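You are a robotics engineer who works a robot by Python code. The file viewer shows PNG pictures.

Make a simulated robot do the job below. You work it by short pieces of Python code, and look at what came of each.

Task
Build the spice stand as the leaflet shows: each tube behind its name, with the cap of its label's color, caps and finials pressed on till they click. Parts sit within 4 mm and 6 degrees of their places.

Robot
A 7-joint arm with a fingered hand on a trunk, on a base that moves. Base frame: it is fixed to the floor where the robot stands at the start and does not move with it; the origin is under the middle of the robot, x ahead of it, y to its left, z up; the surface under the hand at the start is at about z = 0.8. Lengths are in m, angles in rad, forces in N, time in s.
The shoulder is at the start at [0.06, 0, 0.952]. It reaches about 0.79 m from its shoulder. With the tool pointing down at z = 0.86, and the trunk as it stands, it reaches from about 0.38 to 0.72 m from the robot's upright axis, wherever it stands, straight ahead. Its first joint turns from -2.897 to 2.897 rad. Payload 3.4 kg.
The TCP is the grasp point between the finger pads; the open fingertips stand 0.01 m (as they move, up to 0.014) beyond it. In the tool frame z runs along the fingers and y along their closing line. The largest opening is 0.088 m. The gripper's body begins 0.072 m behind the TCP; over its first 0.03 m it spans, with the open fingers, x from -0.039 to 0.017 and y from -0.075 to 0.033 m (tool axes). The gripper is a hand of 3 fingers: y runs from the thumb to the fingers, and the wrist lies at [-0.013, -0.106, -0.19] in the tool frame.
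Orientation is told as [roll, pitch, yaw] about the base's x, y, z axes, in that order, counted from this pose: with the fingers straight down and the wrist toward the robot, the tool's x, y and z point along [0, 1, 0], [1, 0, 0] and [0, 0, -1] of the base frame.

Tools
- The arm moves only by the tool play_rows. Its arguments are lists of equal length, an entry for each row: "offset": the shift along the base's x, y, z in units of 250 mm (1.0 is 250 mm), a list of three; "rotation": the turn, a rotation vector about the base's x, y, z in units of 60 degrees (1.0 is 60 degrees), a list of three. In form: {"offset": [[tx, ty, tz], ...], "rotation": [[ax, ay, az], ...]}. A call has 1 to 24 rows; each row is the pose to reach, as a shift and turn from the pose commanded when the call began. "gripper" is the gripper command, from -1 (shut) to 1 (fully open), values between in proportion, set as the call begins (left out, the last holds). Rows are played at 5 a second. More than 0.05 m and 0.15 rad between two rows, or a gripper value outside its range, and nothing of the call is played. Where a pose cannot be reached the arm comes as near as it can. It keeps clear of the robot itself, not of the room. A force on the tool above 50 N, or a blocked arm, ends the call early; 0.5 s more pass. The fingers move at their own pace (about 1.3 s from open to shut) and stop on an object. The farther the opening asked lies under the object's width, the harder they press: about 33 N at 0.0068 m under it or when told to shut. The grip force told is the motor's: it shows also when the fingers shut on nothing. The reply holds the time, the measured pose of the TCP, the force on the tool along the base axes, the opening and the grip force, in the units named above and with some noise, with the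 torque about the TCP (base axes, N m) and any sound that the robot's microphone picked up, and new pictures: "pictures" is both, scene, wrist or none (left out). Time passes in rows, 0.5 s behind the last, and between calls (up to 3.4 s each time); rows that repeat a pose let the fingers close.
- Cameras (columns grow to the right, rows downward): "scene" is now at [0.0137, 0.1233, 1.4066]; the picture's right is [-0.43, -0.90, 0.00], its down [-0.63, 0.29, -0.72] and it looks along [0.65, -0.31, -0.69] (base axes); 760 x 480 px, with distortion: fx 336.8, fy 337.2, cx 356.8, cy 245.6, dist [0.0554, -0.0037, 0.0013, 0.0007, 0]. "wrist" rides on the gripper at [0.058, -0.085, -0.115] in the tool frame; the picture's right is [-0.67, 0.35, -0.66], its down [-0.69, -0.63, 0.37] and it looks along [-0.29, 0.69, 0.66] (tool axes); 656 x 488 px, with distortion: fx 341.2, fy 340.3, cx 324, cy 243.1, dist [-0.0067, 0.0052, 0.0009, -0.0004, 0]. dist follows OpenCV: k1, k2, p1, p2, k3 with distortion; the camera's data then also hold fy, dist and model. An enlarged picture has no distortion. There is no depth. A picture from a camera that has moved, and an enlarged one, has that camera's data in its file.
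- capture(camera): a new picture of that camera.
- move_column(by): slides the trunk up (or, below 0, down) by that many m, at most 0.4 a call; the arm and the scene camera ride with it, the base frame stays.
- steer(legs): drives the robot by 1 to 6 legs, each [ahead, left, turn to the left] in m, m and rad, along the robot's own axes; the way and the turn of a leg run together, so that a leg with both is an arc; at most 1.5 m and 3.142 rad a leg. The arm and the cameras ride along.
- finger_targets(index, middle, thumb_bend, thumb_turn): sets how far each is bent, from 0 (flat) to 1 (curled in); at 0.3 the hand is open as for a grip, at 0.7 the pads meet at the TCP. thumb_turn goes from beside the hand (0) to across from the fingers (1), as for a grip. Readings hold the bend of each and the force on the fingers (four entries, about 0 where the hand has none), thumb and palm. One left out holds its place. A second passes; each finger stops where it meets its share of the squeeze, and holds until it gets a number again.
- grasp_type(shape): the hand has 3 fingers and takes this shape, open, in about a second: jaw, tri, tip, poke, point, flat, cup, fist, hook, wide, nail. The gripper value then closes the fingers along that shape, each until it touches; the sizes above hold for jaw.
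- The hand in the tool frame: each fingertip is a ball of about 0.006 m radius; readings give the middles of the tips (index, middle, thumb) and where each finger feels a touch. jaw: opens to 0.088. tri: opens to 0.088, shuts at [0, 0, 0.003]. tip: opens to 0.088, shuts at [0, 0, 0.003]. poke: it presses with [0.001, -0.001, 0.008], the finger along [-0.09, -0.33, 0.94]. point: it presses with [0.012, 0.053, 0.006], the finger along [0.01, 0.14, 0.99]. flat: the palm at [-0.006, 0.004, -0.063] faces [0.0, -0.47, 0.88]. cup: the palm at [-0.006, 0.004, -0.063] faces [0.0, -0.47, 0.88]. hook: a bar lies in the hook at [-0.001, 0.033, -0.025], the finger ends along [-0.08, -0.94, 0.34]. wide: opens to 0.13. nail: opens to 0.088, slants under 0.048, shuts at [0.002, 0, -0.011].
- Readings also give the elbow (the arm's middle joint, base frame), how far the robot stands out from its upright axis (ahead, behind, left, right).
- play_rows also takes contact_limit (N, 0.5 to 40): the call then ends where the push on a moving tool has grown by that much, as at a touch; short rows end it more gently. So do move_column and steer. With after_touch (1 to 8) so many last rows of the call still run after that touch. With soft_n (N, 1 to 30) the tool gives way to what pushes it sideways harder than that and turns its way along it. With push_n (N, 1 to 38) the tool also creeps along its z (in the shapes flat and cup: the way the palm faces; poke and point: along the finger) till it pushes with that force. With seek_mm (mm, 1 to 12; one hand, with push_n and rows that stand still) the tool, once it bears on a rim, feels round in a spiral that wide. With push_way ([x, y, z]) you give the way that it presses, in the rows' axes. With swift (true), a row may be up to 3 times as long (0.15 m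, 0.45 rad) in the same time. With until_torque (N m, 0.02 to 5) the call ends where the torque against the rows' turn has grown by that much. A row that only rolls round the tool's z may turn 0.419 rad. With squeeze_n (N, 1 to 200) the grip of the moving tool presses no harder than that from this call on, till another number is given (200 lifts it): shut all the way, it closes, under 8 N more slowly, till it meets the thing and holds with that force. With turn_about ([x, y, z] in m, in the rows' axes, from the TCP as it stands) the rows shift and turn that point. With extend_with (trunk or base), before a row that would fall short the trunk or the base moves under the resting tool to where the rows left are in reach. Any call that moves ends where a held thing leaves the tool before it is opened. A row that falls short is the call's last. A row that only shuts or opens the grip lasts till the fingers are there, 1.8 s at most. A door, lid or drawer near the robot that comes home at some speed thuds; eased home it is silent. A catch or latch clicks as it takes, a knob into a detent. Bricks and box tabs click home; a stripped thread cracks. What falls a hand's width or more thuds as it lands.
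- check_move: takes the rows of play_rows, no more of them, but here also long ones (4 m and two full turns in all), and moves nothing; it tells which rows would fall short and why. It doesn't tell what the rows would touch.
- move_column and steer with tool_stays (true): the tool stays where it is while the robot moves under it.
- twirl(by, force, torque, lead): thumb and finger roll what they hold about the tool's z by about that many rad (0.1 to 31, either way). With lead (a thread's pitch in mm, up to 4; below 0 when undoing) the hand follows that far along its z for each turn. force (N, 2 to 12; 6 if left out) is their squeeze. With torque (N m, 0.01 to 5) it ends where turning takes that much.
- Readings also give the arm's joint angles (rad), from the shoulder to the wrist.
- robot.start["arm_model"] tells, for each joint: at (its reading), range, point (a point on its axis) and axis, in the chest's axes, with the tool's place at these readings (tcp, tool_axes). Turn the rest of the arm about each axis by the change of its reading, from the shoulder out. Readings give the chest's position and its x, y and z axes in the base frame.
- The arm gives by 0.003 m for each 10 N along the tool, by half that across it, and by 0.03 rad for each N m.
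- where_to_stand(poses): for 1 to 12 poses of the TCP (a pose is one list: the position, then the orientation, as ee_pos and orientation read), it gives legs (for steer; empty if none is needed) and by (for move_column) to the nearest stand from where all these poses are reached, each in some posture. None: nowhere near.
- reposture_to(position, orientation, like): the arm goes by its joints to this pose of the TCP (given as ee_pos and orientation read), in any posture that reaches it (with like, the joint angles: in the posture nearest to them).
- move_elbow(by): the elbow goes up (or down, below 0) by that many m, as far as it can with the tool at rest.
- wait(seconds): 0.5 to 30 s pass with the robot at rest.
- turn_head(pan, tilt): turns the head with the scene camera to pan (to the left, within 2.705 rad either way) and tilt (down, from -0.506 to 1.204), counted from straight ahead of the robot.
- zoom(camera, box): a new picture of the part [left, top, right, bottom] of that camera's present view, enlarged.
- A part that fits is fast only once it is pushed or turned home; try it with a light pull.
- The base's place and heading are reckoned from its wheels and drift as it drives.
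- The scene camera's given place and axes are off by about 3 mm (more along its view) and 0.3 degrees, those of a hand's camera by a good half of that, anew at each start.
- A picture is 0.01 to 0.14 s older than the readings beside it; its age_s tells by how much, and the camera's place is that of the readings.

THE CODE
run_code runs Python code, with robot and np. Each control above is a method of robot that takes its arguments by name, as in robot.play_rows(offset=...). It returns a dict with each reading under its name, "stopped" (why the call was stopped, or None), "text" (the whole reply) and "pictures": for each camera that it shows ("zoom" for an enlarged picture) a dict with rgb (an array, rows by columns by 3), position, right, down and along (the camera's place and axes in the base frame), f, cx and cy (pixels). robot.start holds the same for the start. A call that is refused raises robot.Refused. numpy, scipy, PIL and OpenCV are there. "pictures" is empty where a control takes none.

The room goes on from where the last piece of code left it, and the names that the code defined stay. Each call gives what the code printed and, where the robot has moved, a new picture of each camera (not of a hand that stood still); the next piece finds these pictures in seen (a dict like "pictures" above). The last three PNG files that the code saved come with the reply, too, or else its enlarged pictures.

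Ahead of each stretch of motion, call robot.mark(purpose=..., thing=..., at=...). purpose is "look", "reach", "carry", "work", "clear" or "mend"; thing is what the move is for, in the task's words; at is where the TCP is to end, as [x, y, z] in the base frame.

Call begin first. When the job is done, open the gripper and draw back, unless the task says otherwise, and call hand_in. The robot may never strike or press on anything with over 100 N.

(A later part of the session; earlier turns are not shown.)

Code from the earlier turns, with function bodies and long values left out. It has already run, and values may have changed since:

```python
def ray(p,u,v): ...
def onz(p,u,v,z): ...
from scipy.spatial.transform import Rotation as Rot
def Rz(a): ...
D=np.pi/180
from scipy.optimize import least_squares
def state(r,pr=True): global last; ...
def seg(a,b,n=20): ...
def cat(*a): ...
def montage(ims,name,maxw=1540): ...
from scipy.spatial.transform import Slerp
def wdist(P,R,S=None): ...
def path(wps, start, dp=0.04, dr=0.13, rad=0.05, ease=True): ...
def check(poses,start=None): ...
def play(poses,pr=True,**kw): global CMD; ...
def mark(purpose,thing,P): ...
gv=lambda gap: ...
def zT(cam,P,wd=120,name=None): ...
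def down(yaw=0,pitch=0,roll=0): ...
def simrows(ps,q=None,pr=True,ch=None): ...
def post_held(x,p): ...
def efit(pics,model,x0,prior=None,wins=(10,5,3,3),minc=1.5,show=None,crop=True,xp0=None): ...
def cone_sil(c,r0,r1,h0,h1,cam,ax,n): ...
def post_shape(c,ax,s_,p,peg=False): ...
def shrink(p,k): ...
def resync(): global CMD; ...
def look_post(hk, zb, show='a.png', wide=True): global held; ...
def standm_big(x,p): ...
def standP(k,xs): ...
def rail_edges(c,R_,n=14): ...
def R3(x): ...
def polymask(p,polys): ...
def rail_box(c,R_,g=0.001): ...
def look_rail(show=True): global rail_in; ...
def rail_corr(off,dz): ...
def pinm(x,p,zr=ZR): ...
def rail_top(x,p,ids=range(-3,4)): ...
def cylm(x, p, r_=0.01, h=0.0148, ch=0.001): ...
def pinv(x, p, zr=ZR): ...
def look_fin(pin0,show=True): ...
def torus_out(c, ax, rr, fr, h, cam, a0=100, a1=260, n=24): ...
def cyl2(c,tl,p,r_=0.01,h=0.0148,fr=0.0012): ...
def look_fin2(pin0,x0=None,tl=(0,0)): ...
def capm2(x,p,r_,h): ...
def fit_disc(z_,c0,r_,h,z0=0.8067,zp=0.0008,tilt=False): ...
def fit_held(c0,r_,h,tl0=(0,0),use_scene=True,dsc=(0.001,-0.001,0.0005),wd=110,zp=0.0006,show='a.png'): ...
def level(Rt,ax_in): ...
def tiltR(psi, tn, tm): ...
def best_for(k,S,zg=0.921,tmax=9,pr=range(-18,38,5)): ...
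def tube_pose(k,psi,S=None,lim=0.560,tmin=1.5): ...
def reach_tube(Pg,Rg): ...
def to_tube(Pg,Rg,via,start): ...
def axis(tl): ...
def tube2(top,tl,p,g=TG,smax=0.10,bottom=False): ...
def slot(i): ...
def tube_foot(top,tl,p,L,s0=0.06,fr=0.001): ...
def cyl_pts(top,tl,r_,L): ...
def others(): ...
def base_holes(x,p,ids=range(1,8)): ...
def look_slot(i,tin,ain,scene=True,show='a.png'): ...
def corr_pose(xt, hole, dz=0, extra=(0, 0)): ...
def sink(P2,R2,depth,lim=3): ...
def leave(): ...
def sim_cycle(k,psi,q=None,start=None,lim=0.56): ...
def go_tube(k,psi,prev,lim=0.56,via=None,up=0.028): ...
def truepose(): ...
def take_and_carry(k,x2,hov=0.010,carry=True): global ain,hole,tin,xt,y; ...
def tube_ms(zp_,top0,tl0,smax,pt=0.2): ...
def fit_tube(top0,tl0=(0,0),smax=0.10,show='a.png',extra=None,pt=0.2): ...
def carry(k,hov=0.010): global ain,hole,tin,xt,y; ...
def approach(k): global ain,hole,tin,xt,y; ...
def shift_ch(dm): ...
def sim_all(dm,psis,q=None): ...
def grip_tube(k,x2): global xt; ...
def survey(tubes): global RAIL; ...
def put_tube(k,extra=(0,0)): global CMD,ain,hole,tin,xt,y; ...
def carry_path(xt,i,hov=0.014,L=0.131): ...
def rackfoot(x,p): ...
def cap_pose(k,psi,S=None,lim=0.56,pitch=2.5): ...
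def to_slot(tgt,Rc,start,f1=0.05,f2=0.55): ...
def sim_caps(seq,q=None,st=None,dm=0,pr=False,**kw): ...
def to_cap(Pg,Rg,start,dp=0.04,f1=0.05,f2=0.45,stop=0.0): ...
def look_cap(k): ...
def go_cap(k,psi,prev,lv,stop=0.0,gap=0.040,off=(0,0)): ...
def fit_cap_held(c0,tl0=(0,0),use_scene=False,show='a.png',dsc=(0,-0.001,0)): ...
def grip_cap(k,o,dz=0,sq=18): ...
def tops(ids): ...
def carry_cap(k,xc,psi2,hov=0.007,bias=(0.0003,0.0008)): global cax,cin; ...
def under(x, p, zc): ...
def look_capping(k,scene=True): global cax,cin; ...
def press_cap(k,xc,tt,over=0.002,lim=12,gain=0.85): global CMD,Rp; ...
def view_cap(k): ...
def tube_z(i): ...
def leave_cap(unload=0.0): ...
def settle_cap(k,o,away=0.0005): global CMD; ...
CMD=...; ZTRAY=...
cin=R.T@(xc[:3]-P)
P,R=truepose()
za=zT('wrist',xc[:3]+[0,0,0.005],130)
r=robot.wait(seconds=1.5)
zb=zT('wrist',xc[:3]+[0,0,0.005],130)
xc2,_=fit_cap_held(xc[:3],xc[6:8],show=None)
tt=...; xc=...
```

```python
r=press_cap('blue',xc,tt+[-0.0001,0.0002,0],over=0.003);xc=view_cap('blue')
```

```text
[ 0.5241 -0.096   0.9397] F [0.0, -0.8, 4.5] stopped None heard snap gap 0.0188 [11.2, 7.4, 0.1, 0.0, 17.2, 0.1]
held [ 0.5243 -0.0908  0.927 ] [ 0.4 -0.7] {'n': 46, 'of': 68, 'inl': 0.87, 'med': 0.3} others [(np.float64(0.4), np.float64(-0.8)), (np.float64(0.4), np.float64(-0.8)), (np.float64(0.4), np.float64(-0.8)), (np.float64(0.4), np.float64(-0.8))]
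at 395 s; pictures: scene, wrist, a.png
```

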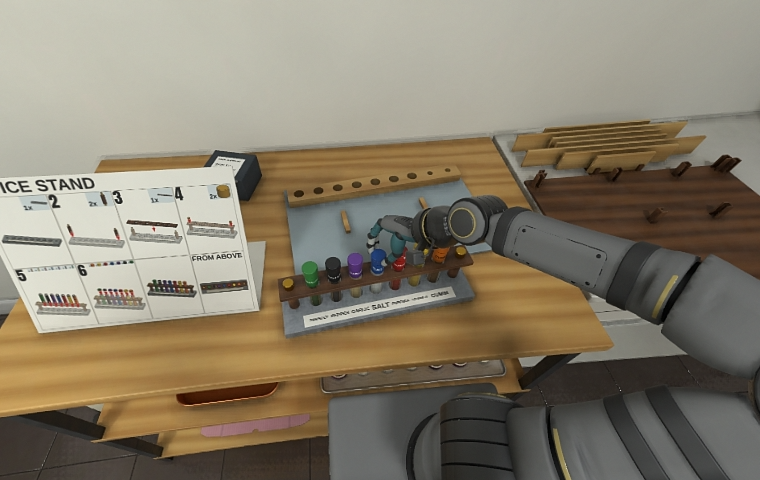

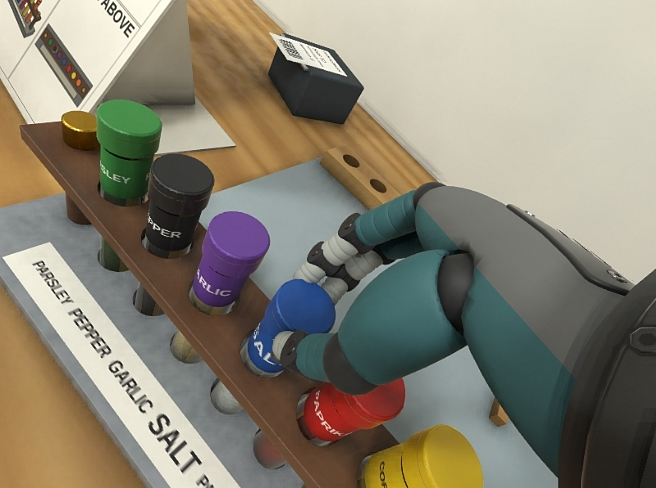

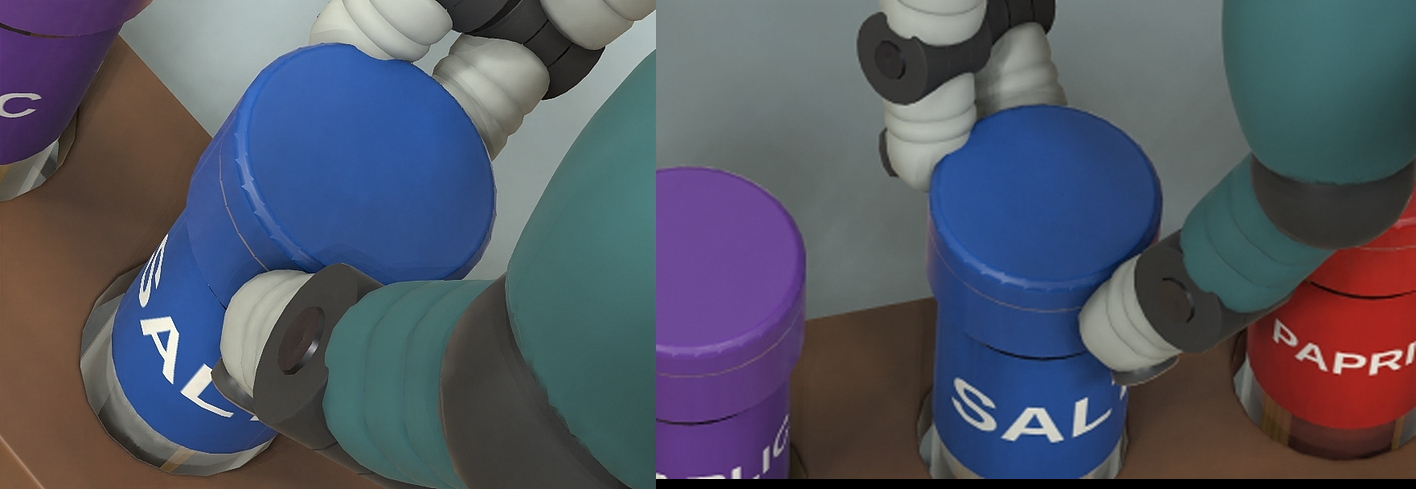

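```python
T0L=np.array([0.7188,0.109]);T0R=np.array([0.717,-0.3915]);T0=(T0L+T0R)/2;a0=np.arctan2(*(T0R-T0L)*[1,-1]);TW=np.linalg.norm(T0L-T0R);print('orig front mid',T0,a0/D,TW)
def tp(x,u,v,z): return np.r_[x[0],x[1],z]+Rz(x[2])@[u,v,0]
def ribm(x,u0,u1,v,w=0.0055,z=0.82):
    return cat(seg(tp(x,u0+0.003,v+w,z),tp(x,u1-0.003,v+w,z),14),seg(tp(x,u0+0.003,v-w,z),tp(x,u1-0.003,v-w,z),14),seg(tp(x,u1,v-w*0.7,z),tp(x,u1,v+w*0.7,z),6),seg(tp(x,u0,v-w*0.7,0.8067),tp(x,u0,v+w*0.7,0.8067),6))
for nm,uv,z in (('FR',(724,334),0.8055),('farL',(110,175),0.8065),('Lrib near foot',(290,293),0.8067),('Lrib far top',(274.5,230),0.82),('Rrib near foot',(519,253),0.8067),('Rrib far top',(493.5,194),0.82)): print(nm,onz(ZTRAY,*uv,z))
zl=zT('scene',[0.725,-0.047,0.815],50,'b.png')
FR=onz(ZTRAY,724,334,0.8055)[:2];xT=np.r_[FR+(Rz(7.2*D)@[0,TW/2,0])[:2],7.2*D];print(xT)
loc=lambda P:Rz(-xT[2])@(np.r_[P[:2],0]-np.r_[xT[:2],0])
for uv,z in (((290,293),0.8067),((274.5,230),0.82),((519,253),0.8067),((493.5,194),0.82),((110,175),0.8065)): print(loc(onz(ZTRAY,*uv,z)))
```

```text
orig front mid [ 0.7179 -0.1413] -0.2060578591103852 0.5005032367527708
FR [ 0.614  -0.4148  0.8055]
farL [0.8677 0.1165 0.8065]
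Lrib near foot [ 0.6968 -0.0479  0.8067]
Lrib far top [ 0.7627 -0.0394  0.82  ]
Rrib near foot [ 0.7235 -0.2613  0.8067]
Rrib far top [ 0.7888 -0.2499  0.82  ]
[ 0.5826 -0.1665  0.1257]
[0.1282 0.1034 0.    ]
[0.1946 0.1035 0.    ]
[ 0.1279 -0.1117  0.    ]
[ 0.1941 -0.1085  0.    ]
[0.3183 0.245  0.    ]
at 395 s; pictures: b.png
```

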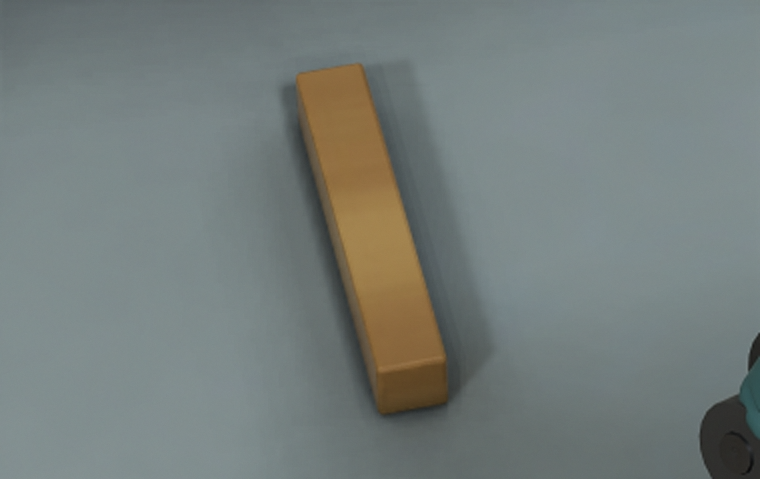

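```python
nf=onz(zl,413,408,0.8067);o_,d_=ray(zl,412,363);t_=((nf[:2]-o_[:2])@d_[:2])/(d_[:2]@d_[:2]);nt=o_+t_*d_;ft=onz(zl,331,69,nt[2])
print('near foot',nf,'top',nt,'far top',ft,'width',np.linalg.norm(onz(zl,380,414,0.8067)-onz(zl,447,403,0.8067)),'len',np.linalg.norm((ft-nt)[:2]),'dir',np.arctan2(*(ft-nt)[[1,0]])/D)
RIBL=loc(nf)[:2];RIBR=np.array([RIBL[0],-0.111]);CEN=np.array([0.17,-0.002])
def push(x,r_loc,dp,c=0.216,n=60):
    x=np.array(x,float);C=x[:2]+Rz(x[2])[:2,:2]@CEN;th=x[2]
    for _ in range(n):
        r=Rz(th)[:2,:2]@(r_loc-CEN);d=np.array(dp)/n;w=(r[0]*d[1]-r[1]*d[0])/(c*c+r@r);C=C+d-w*np.array([-r[1],r[0]]);th+=w
    return np.r_[C-Rz(th)[:2,:2]@CEN,th]
goal=np.r_[T0+[0,0.002],a0]
f=lambda u:np.r_[(push(push(xT,RIBL,u[:2]),RIBR,u[2:])-goal)*[1,1,0.25],0.05*u[1],0.05*u[3]]
u=least_squares(f,[0.12,0,0.05,0]).x;x1=push(xT,RIBL,u[:2]);x2_=push(x1,RIBR,u[2:]);print(u,x1[:2],x1[2]/D,x2_[:2],x2_[2]/D)
for x_ in (xT,x1,x2_): print([tp(x_,a,b,0)[:2].round(3) for a,b in ((0,0.25),(0.32,0.25),(0.32,-0.25),(0,-0.25))],tp(x_,*RIBR,0)[:2])
for d in (0.14,0.15): x_=push(xT,RIBL,[d,0.005]);print(d,(x_[:2]+Rz(x_[2])[:2,:2]@CEN-goal[:2]-CEN),x_[2]/D)
```

```text
near foot [ 0.6958 -0.0479  0.8067] top [ 0.6958 -0.048   0.8182] far top [ 0.7642 -0.0397  0.8182] width 0.011384295127397618 len 0.06893787328750119 dir 6.951070772260511
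[0.1184 0.0055 0.0488 0.0054] [ 0.6787 -0.1347] -4.908562927180025 [ 0.7179 -0.1393] -0.20775465708277172
[array([0.551, 0.081]), array([0.869, 0.122]), array([ 0.931, -0.374]), array([ 0.614, -0.415])] [ 0.7227 -0.2607]
[array([0.7  , 0.114]), array([1.019, 0.087]), array([ 0.976, -0.411]), array([ 0.657, -0.384])] [ 0.7959 -0.2562]
[array([0.719, 0.111]), array([1.039, 0.11 ]), array([ 1.037, -0.39 ]), array([ 0.717, -0.389])] [ 0.8447 -0.2507]
0.14 [-0.0227 -0.0117] -7.1363571407531525
0.15 [-0.0147 -0.0123] -8.189079377985598
at 395 s; pictures: none, as the robot has not moved
```

```python
Rq=down(3,3,0);TH_=np.array([0.0,-0.0495,0.001])
B=np.r_[nf[:2]-(Rz(7*D)@[0.006+0.007,0,0])[:2],0.8067+0.0093]
Pq=B-Rq@TH_;print(Pq)
lv=leave_cap(0.0015);lv[-1]=(lv[-1][0]+[0,0,0.004],lv[-1][1])
sl=Slerp([0,1],Rot.from_matrix([lv[-1][1],Rq]))
ps=path([(lv[-1][0]+[0.05,0.005,0.014],sl(0.2).as_matrix()),(np.array([0.66,-0.065,0.965]),sl(0.7).as_matrix()),(Pq+[0,0,0.05],Rq)],lv[-1],dp=0.04,rad=0.04,ease=False)+[(Pq+[0,0,z_],Rq) for z_ in (0.028,0.014,0.006)]
qs=simrows(lv+ps+[(Pq+[d,0,0],Rq) for d in (0,0.04,0.08,0.125)]);t=check(lv+ps+[(Pq+[0.125,0,0],Rq)])
```

```text
[ 0.7322 -0.0469  0.8196]
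[ 0.524 -0.096  0.938] [ 1.8   0.82  1.88  2.39 -0.45  0.48 -0.07] elb [ 0.183 -0.356  1.189] sw -48 err 0.0
[ 0.524 -0.096  0.939] [ 1.8   0.82  1.89  2.39 -0.45  0.49 -0.07] elb [ 0.183 -0.355  1.189] sw -49 err 0.0
[ 0.524 -0.096  0.947] [ 1.81  0.83  1.92  2.37 -0.44  0.51 -0.06] elb [ 0.181 -0.355  1.19 ] sw -49 err 0.0
[ 0.524 -0.096  0.964] [ 1.83  0.83  1.97  2.35 -0.43  0.57 -0.04] elb [ 0.176 -0.355  1.19 ] sw -49 err 0.0
[ 0.559 -0.093  0.973] [ 1.73  0.7   1.92  2.23 -0.41  0.54  0.02] elb [ 0.2   -0.331  1.212] sw -42 err 0.0
[ 0.594 -0.085  0.974] [ 1.58  0.53  1.81  2.13 -0.4   0.49  0.1 ] elb [ 0.225 -0.295  1.233] sw -33 err 0.0
[ 0.632 -0.074  0.969] [ 1.28  0.38  1.54  2.01 -0.43  0.45  0.25] elb [ 0.255 -0.254  1.246] sw -24 err 0.0
[ 0.663 -0.065  0.955] [ 0.89  0.37  1.2   1.91 -0.65  0.45  0.52] elb [ 0.285 -0.231  1.243] sw -21 err 0.0
[ 0.687 -0.058  0.929] [ 0.63  0.45  0.97  1.83 -0.86  0.45  0.73] elb [ 0.316 -0.223  1.231] sw -22 err 0.0
[ 0.71  -0.053  0.899] [ 0.43  0.54  0.8   1.75 -1.05  0.45  0.92] elb [ 0.345 -0.211  1.215] sw -22 err 0.0
[ 0.732 -0.047  0.87 ] [ 0.28  0.65  0.67  1.65 -1.2   0.48  1.07] elb [ 0.372 -0.198  1.195] sw -22 err 0.0
[ 0.732 -0.047  0.848] [ 0.24  0.68  0.62  1.66 -1.28  0.44  1.16] elb [ 0.38  -0.194  1.189] sw -21 err 0.0
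[ 0.732 -0.047  0.834] [ 0.21  0.71  0.58  1.67 -1.34  0.41  1.22] elb [ 0.384 -0.191  1.184] sw -21 err 0.0
[ 0.732 -0.047  0.826] [ 0.19  0.72  0.56  1.67 -1.37  0.4   1.26] elb [ 0.387 -0.189  1.182] sw -20 err 0.0
[ 0.732 -0.047  0.82 ] [ 0.18  0.73  0.54  1.67 -1.4   0.39  1.29] elb [ 0.389 -0.187  1.179] sw -20 err 0.0
[ 0.772 -0.047  0.82 ] [ 0.2   0.88  0.61  1.45 -1.3   0.47  1.08] elb [ 0.412 -0.193  1.149] sw -26 err 0.0001
[ 0.812 -0.047  0.82 ] [ 0.18  1.04  0.67  1.18 -1.21  0.56  0.86] elb [ 0.433 -0.191  1.113] sw -33 err 0.0001
[ 0.857 -0.047  0.82 ] [ 0.08  1.28  0.77  0.73 -1.12  0.69  0.57] elb [ 0.451 -0.168  1.056] sw -42 err 0.0001
check: every row is in reach
at 395 s; pictures: scene, wrist
```

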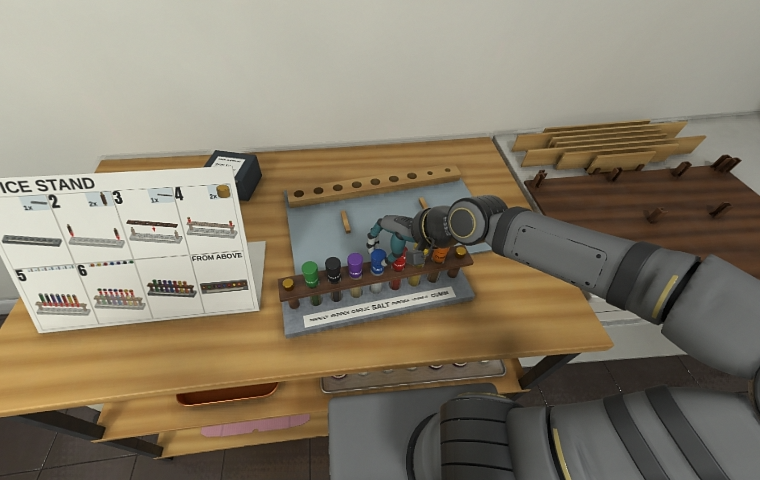

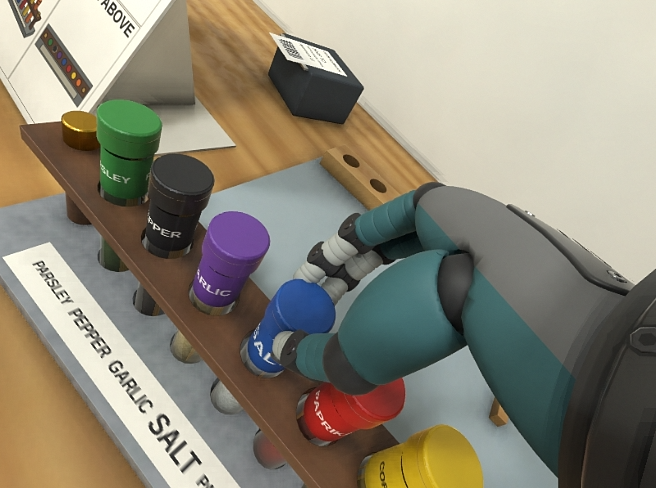

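```python
mark('clear','blue cap',lv[-1][0]);r=play(lv,pr=False,gripper=gv(0.04));print(r['force'],r['stopped'],r.get('heard'),r['finger_gap'])
if not r['stopped']:
    mark('reach','tray',Pq);r=play(ps,gripper=1);print(r['fingertips'])
    P,R=truepose();print('thumb',P+R@np.array(r['fingertips'][2]))
    zw=zT('wrist',B+[0.02,0,0],230,'a.png');zs=zT('scene',B+[0.02,0,0],80,'b.png')
```

```text
[0.1, 0.3, -0.5] None None 0.0401
t 400.1 TCP [ 0.733  -0.0476  0.8264] rpy [-0.3 -3.   2.9] F [-0.1, -1.2, 0.0] M [0.0, -0.01, -0.01] gap 0.0822 grip 0.1 stopped None
  q [0.072, 0.675, 0.401, 1.669, -1.237, 0.337, 1.204] elbow [ 0.383 -0.172  1.189] chest [ 0.1343 -0.1692  1.0032] hd -0.15
   {"joints allow a turn about the tool's z of": [1.571, -1.745]}
  off cmd mm [ 0.7 -0.7  0.8] deg [-0.34 -0.05 -0.14]
[[0.008, 0.0482, 0.0036], [-0.0066, 0.05, 0.0031], [-0.0002, -0.0498, 0.0011]]
thumb [ 0.6833 -0.0494  0.8223]
at 400 s; pictures: scene, wrist, a.png, b.png
```

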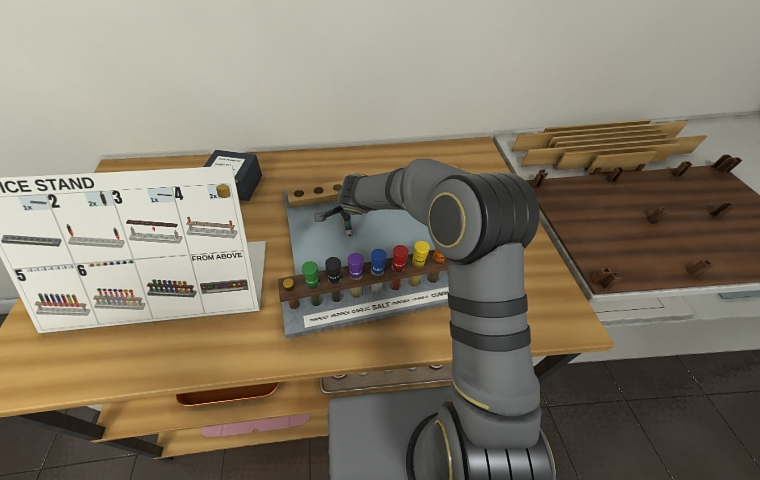

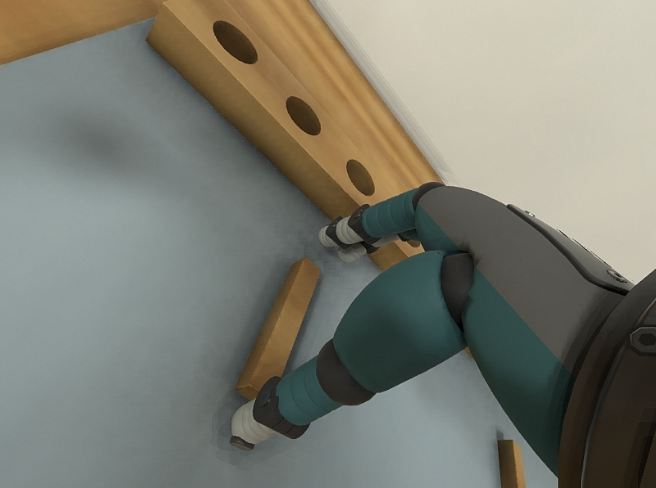

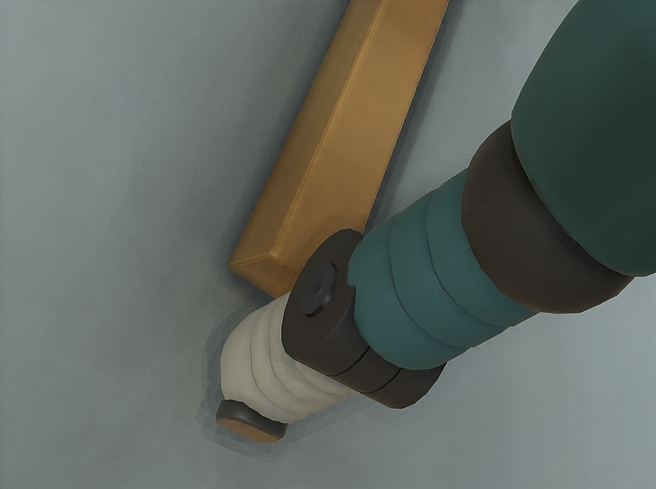

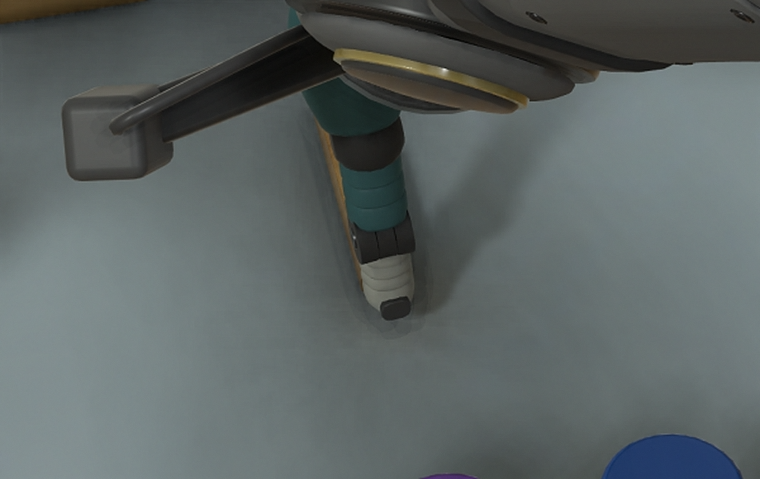

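```python
Pa=CMD[0]+[0.003,0.0005,-0.0066];Pb=Pa+[0.0035+0.1184+0.001,0.0055,0]
ps=[(CMD[0]+[0.001,0,-0.004],Rq),(Pa,Rq)]+[(Pa+(Pb-Pa)*s_,Rq) for s_ in np.linspace(0,1,22)[1:]]
mark('work','tray',Pb);r=play(ps,contact_limit=14);print(r['fingertips'],r['finger forces'])
zs=zT('scene',[0.82,-0.14,0.81],270,'b.png')
```

```text
t 405.8 TCP [ 0.8579 -0.0415  0.8206] rpy [-0.2 -2.8  2.8] F [-4.7, -0.2, 1.1] M [-0.01, 0.07, -0.02] gap 0.0855 grip 0.2 stopped None
  q [0.026, 1.25, 0.634, 0.716, -0.974, 0.67, 0.541] elbow [ 0.451 -0.157  1.059] chest [ 0.1341 -0.1692  1.0032] hd -0.15
   {'touch': [None, None, [-0.0001, -0.0438, -0.0016]], "joints allow a turn about the tool's z of": [0.349, -0.524]}
  off cmd mm [-0.2 -0.6  1.6] deg [-0.24  0.18 -0.24]
[[0.008, 0.0482, 0.0036], [-0.0066, 0.05, 0.0031], [-0.0002, -0.0498, 0.0011]] [0.0, 0.0, 0.0, 0.1, 3.9, 0.0]
at 406 s; pictures: scene, wrist, b.png
```

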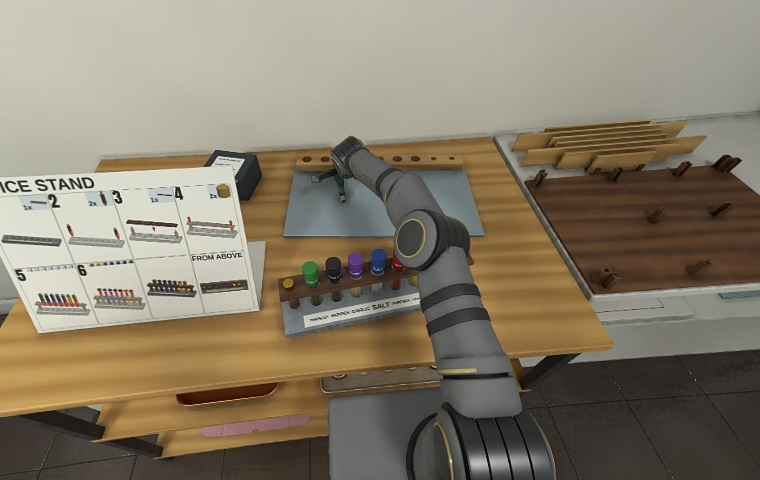

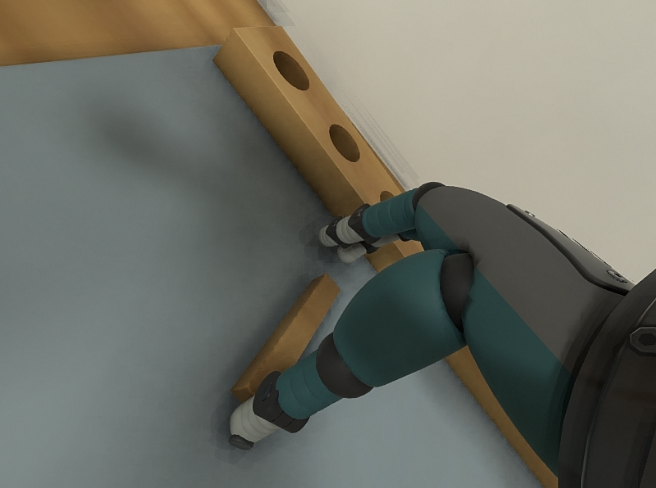

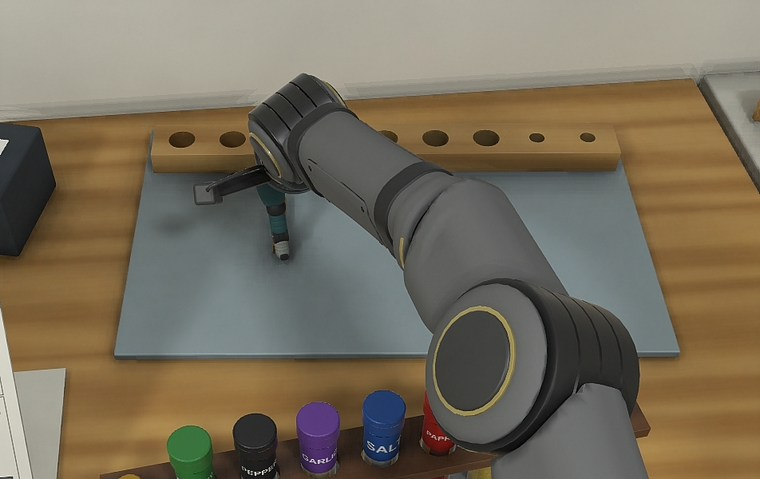

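```python
FL=onz(zs,114,355,0.8055)[:2];FR=onz(zs,679,352,0.8055)[:2];print(FL,FR,'off',FL-T0L,FR-T0R,np.linalg.norm(FL-FR))
xT1=np.r_[(FL+FR)/2,np.arctan2(*(FR-FL)*[1,-1])];print(xT1[:2],xT1[2]/D,'pred',x1[:2],x1[2]/D)
print('left rib pred',tp(xT1,*RIBL,0),'thumb',truepose()[0]+Rq@TH_)
RIBR=np.array([RIBL[0],-0.1105])
u=least_squares(lambda u:np.r_[(push(xT1,RIBR,u)-goal)*[1,1,0.25],0.05*u[1]],[0.05,0]).x;x2_=push(xT1,RIBR,u);print(u,x2_[:2],x2_[2]/D)
rr=tp(xT1,*RIBR,0.8067);print('right rib end',rr)
for pt in (3,6,8,10):
    R_=down(-5,pt,0);print(pt,wdist(rr+np.r_[u,0]+[-0.005,0,0.009]-R_@TH_,R_))
```

```text
[0.7042 0.1144] [ 0.6569 -0.3818] off [-0.0146  0.0054] [-0.0601  0.0097] 0.498424984026478
[ 0.6805 -0.1337] -5.446445189198239 pred [ 0.6787 -0.1347] -4.908562927180025
left rib pred [ 0.817  -0.0427  0.    ] thumb [ 0.8069 -0.0445  0.8155]
[0.0482 0.0037] [ 0.7191 -0.1398] -0.7672792935732815
right rib end [ 0.7967 -0.2557  0.8067]
3 0.5849644715290845
6 0.5752606695630187
8 0.568922558476762
10 0.5627026544138936
at 406 s; pictures: none, as the robot has not moved
```

```python
R2q=down(-4,11,0)
B2=rr+Rz(xT1[2])@[-0.006-0.007,0,0]+[0,0,0.009];P2q=B2-R2q@TH_
ps=[(CMD[0]+[-0.004,0,0.004],Rq)]+path([(CMD[0]+[-0.012,-0.008,0.03],Rq),(P2q+[0,0.01,0.035],R2q),(P2q+[0,0,0.016],R2q),(P2q+[0,0,0.006],R2q)],(CMD[0]+[-0.004,0,0.004],Rq),dp=0.04,rad=0.025)
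qs=simrows(ps+[(P2q+[0.057,0.004,0],R2q)])
if 'every row is in reach' in check(ps+[(P2q+[0.057,0.004,0],R2q)]):
    mark('reach','tray',P2q);r=play(ps)
    P,R=truepose();print('thumb',P+R@np.array(r['fingertips'][2]))
    zw=zT('wrist',B2+[0.02,0,0],230,'a.png');zs=zT('scene',B2+[0.02,0,0],80,'b.png')
```

```text
[ 0.854 -0.041  0.823] [ 0.04  1.22  0.63  0.76 -0.98  0.65  0.56] elb [ 0.449 -0.16   1.067] sw -34 err 0.0
[ 0.849 -0.046  0.838] [ 0.07  1.16  0.64  0.83 -0.97  0.66  0.57] elb [ 0.445 -0.167  1.082] sw -33 err 0.0
[ 0.844 -0.072  0.85 ] [ 0.15  1.08  0.63  0.96 -0.98  0.61  0.6 ] elb [ 0.437 -0.186  1.103] sw -31 err 0.0
[ 0.842 -0.107  0.853] [ 0.23  1.02  0.61  1.06 -0.98  0.53  0.62] elb [ 0.43  -0.204  1.116] sw -29 err 0.0
[ 0.84  -0.142  0.855] [ 0.3   0.98  0.6   1.14 -0.99  0.47  0.62] elb [ 0.422 -0.221  1.125] sw -28 err 0.0
[ 0.837 -0.177  0.857] [ 0.38  0.95  0.59  1.2  -0.99  0.41  0.62] elb [ 0.414 -0.236  1.132] sw -27 err 0.0
[ 0.835 -0.212  0.859] [ 0.45  0.93  0.59  1.23 -0.99  0.36  0.59] elb [ 0.407 -0.251  1.136] sw -27 err 0.0
[ 0.832 -0.247  0.857] [ 0.52  0.94  0.6   1.25 -0.99  0.31  0.56] elb [ 0.4   -0.266  1.135] sw -27 err 0.0
[ 0.832 -0.257  0.841] [ 0.53  0.97  0.58  1.24 -1.    0.28  0.56] elb [ 0.403 -0.27   1.128] sw -27 err 0.0
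[ 0.832 -0.258  0.832] [ 0.52  0.98  0.56  1.24 -1.01  0.26  0.58] elb [ 0.405 -0.269  1.124] sw -26 err 0.0
[ 0.889 -0.254  0.826] [ 0.4   1.3   0.72  0.7  -0.91  0.48  0.26] elb [ 0.441 -0.25   1.048] sw -39 err 0.0001
check: every row is in reach
t 408.3 TCP [ 0.8309 -0.2591  0.8313] rpy [  0.  -10.9  -4.3] F [0.0, 0.2, -0.7] M [0.0, 0.02, 0.04] gap 0.087 grip 0.0 stopped None
  q [0.531, 0.988, 0.578, 1.239, -1.045, 0.271, 0.6] elbow [ 0.405 -0.271  1.123] chest [ 0.1345 -0.1696  1.0028] hd -0.15
   {"joints allow a turn about the tool's z of": [1.222, -0.873]}
  off cmd mm [-1.1 -1.2 -0.8] deg [ 0.01  0.11 -0.34]
thumb [ 0.7837 -0.2545  0.8213]
at 408 s; pictures: scene, wrist, a.png, b.png
```

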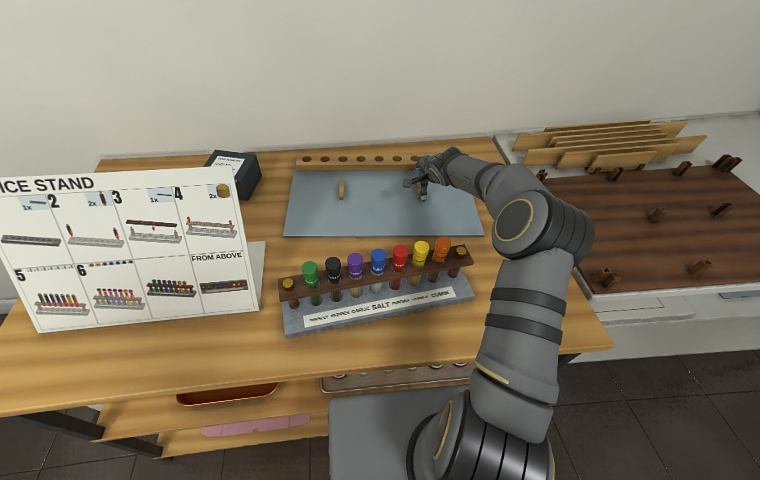

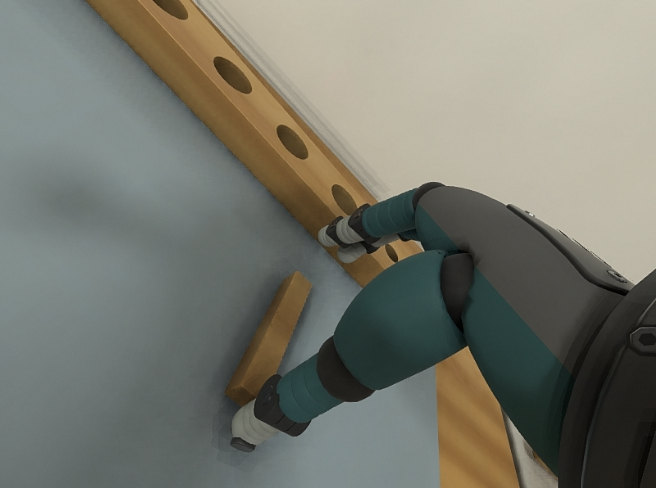

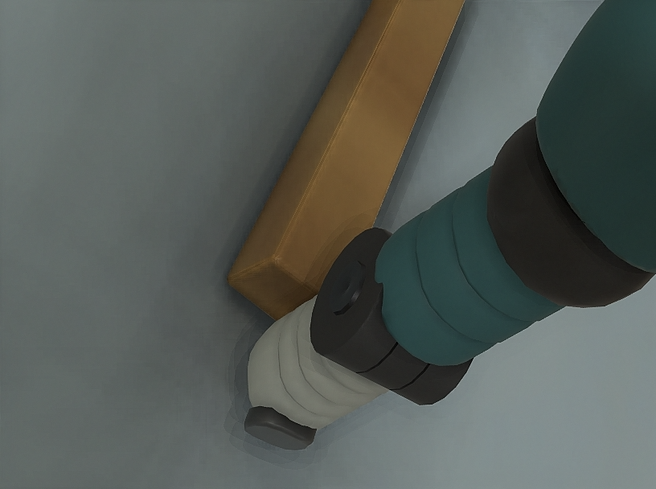

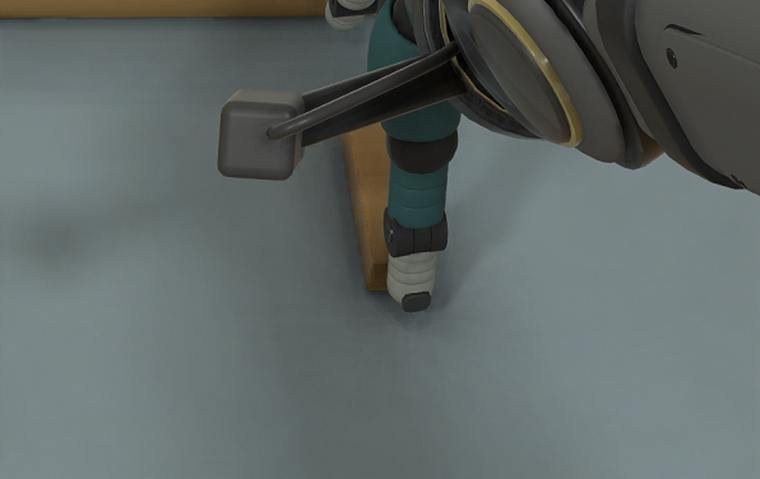

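```python
cw=onz(zw,228,280,0.8067);cs=onz(zs,366,290,0.8067);print(cw,cs)
e=(cw+cs)/2+Rz(xT1[2])@[0,-0.0057,0];print('end centre',e)
P,R=truepose();th=P+R@np.array(last['fingertips'][2]);want=e+Rz(xT1[2])@[-0.006,0,0]+[0,0,0.0088];d=want-th;print(d)
Pc=CMD[0]+d;Pa=Pc-[0.003,0,0];Pb=Pc+[0.0495+0.001,0.0035,0]
if np.abs(d[1])<0.004:
    ps=[(CMD[0]+[0.001,d[1],-0.003],R2q),(Pa,R2q)]+[(Pa+(Pb-Pa)*s_,R2q) for s_ in np.linspace(0,1,12)[1:]]
    mark('work','tray',Pb);r=play(ps,contact_limit=14);print(r['finger forces'])
    zs=zT('scene',[0.84,-0.14,0.81],270,'b.png')
```

```text
[ 0.7968 -0.2464  0.8067] [ 0.7956 -0.247   0.8067]
end centre [ 0.7957 -0.2524  0.8067]
[ 0.006   0.0026 -0.0058]
t 411.6 TCP [ 0.8878 -0.2524  0.8265] rpy [ -0.  -10.7  -4.2] F [-2.8, -1.0, 0.5] M [0.03, 0.0, 0.03] gap 0.0816 grip 0.1 stopped None
  q [0.405, 1.302, 0.744, 0.703, -0.953, 0.492, 0.279] elbow [ 0.44  -0.248  1.048] chest [ 0.1343 -0.1697  1.003 ] hd -0.15
   {'touch': [None, None, [0.0009, -0.0443, -0.0014]], "joints allow a turn about the tool's z of": [0.698, -0.175]}
  off cmd mm [-0.7 -0.7  0.2] deg [ 0.02  0.28 -0.22]
[0.0, 0.1, 0.0, 0.1, 3.1, 0.0]
at 412 s; pictures: scene, wrist, b.png
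```

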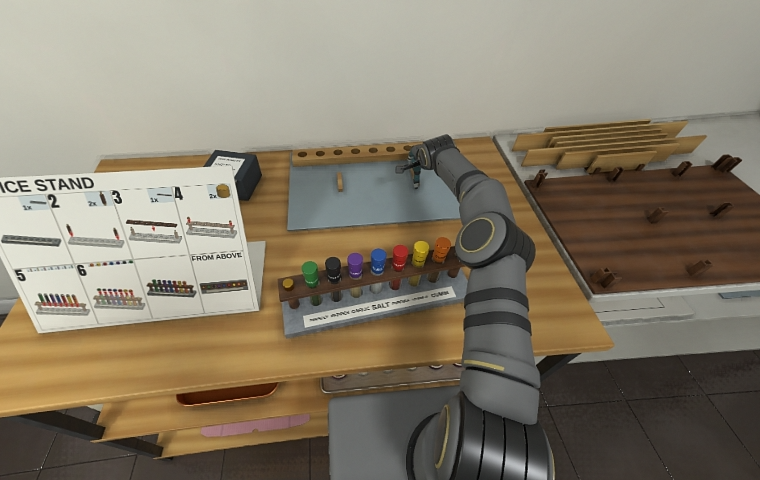

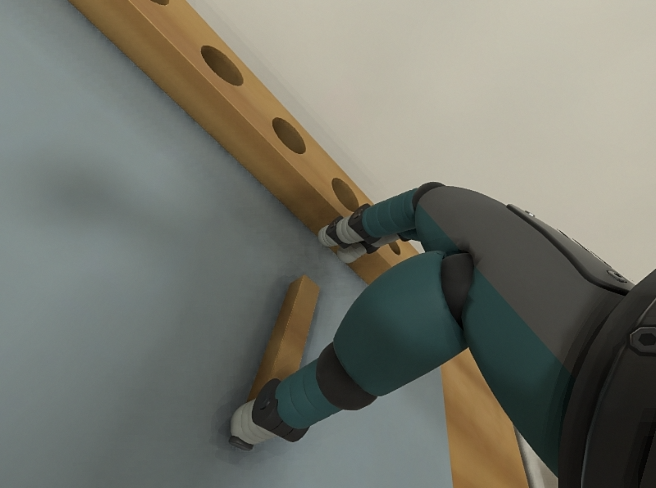

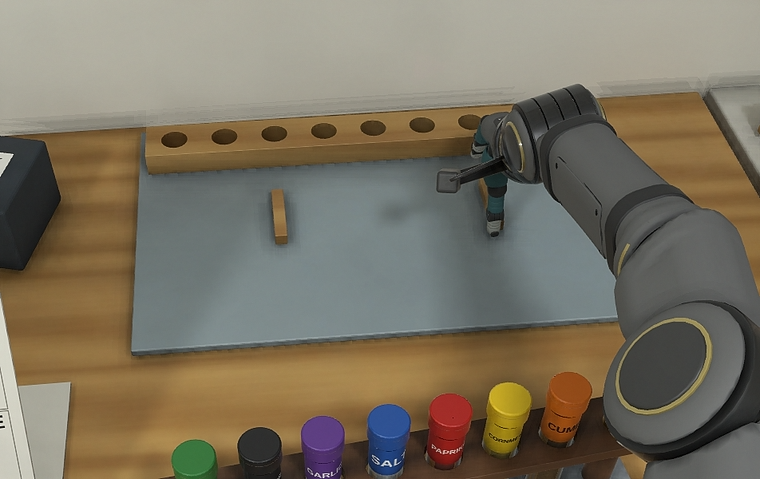

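```python
Pe=np.array([0.60,-0.42,1.03]);Re=down(5,0,0);s0=(CMD[0]+[-0.004,0,0.004],R2q)
ps=[s0]+path([(CMD[0]+[-0.018,-0.003,0.045],R2q),(np.array([0.76,-0.34,0.98]),down(3,4,0)),(Pe,Re)],s0,dp=0.04,rad=0.05)
qs=np.array(simrows(ps,pr=False));print(np.abs(qs[:,5]).min(),np.abs(np.diff(qs,axis=0)).max(),qs[-1].round(2))
if 'every row is in reach' in check(ps):
    mark('clear','tray',Pe);r=play(ps)
    zt=zT('scene',[0.86,-0.14,0.81],270,'b.png');zs=zT('scene',[0.52,-0.094,0.88],215,'c.png')
```

```text
0.4704099812563279 0.15600043160065113 [ 1.74  0.73  1.52  1.54 -0.49  0.96 -0.4 ]
check: every row is in reach
t 417.8 TCP [ 0.6002 -0.4208  1.0308] rpy [-0.1  0.1  4.5] F [-0.1, -0.3, 0.1] M [0.01, 0.02, 0.02] gap 0.0823 grip 0.0 stopped None
  q [1.735, 0.726, 1.515, 1.529, -0.496, 0.956, -0.391] elbow [ 0.2   -0.347  1.196] chest [ 0.1333 -0.1681  1.0024] hd -0.15
   {"joints allow a turn about the tool's z of": [2.443, -1.222]}
  off cmd mm [ 0.2 -0.8  0.8] deg [-0.12  0.05 -0.46]
at 418 s; pictures: scene, wrist, b.png, c.png
```

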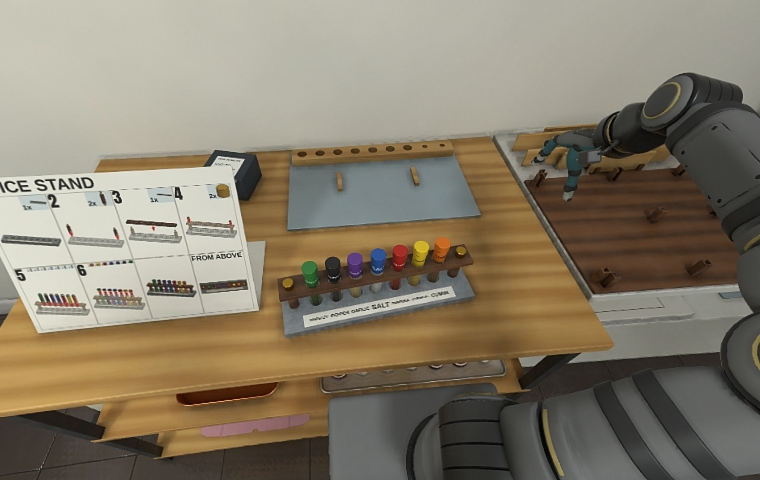

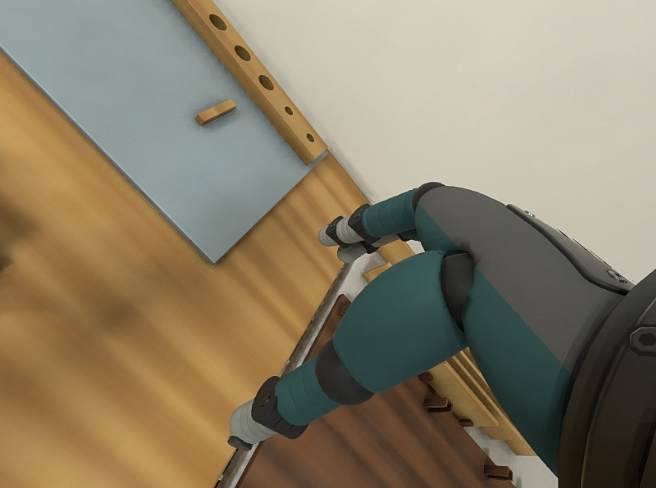

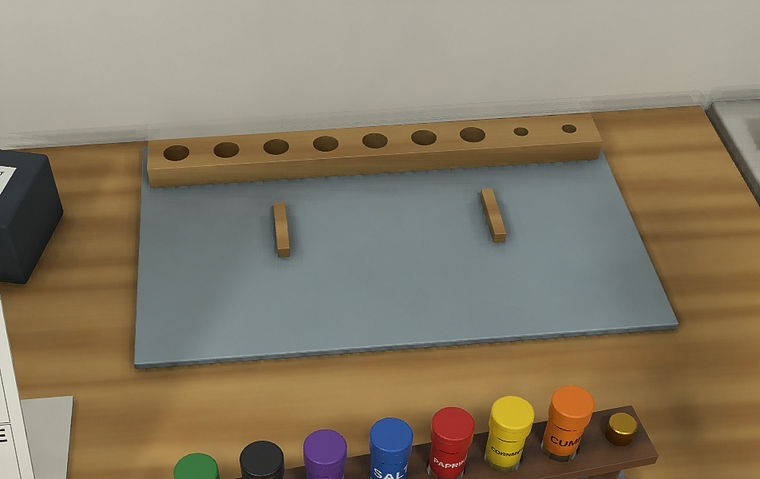

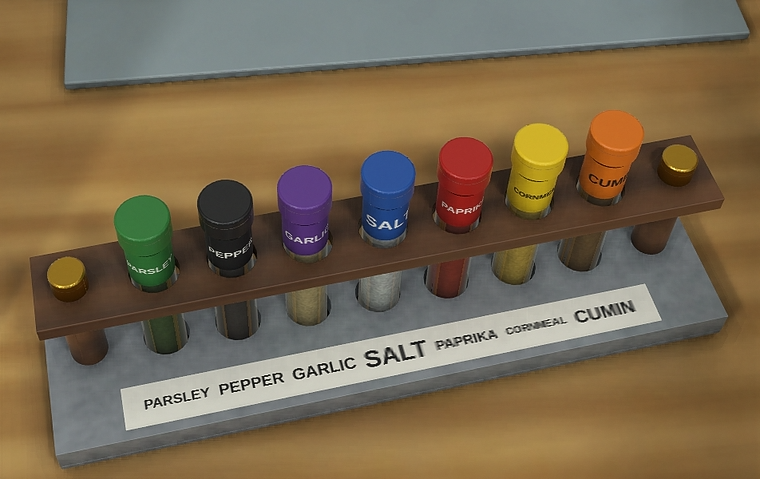

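```python
from PIL import Image
try:
    for nm,(u,v),ref in (("L",(135,362),T0L),("R",(677,324),T0R)):
        p=np.array(onz(zt,u,v,0.8055)); print(nm,p,np.array(ref),np.linalg.norm(p[:2]-np.array(ref)[:2]))
except Exception as e:
    print("err",e)
c=robot.capture(camera="scene")
pic=c["pictures"]["scene"]
Image.fromarray(np.asarray(pic["rgb"]).astype(np.uint8)).save("final_scene.png")
try:
    Image.fromarray(np.asarray(zs["rgb"]).astype(np.uint8)).save("final_zs.png")
    Image.fromarray(np.asarray(zt["rgb"]).astype(np.uint8)).save("final_zt.png")
except Exception as e:
    print("err",e)
print(c["text"][:800])
```

```text
L [0.7272 0.103  0.8055] [0.7188 0.109 ] 0.01030201740725563
R [ 0.7226 -0.3946  0.8055] [ 0.717  -0.3915] 0.006381786201885369
taken
at 418 s; pictures: final_scene.png, final_zs.png, final_zt.png
```

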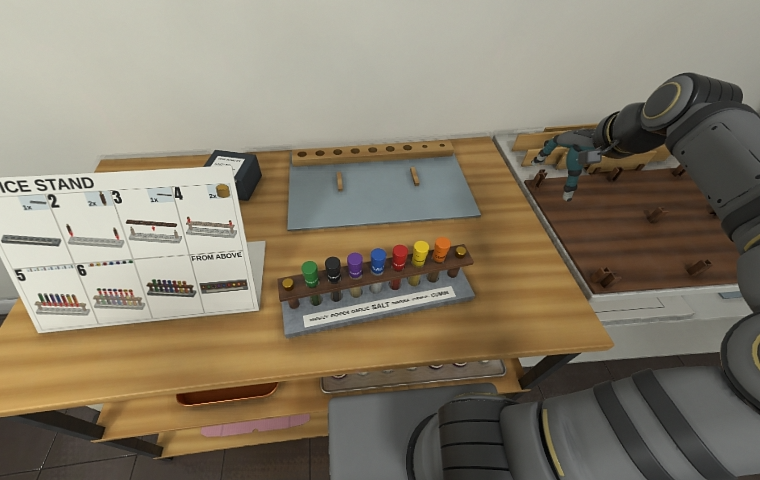

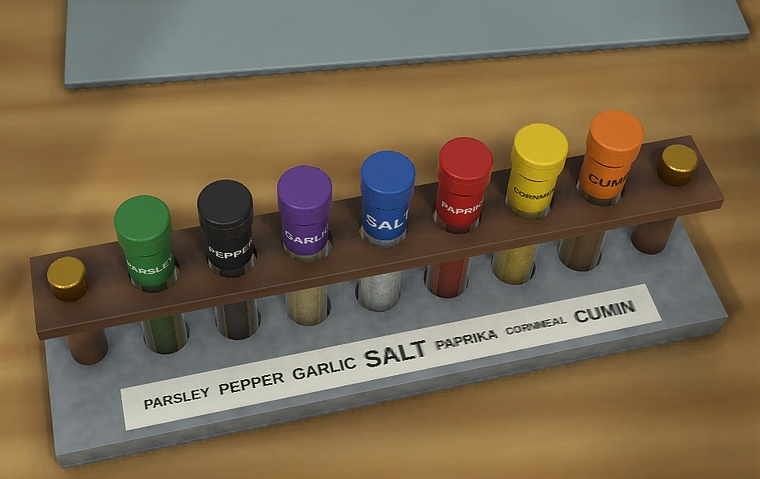

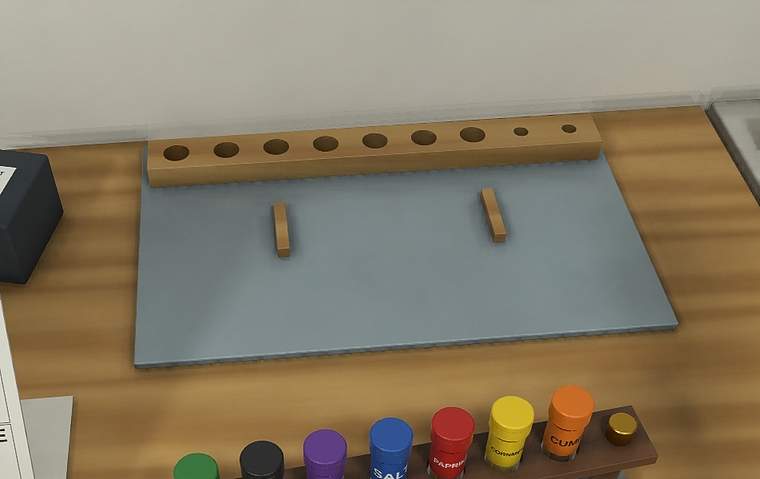

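Request:
hand_in()

```text
Handed in.
```

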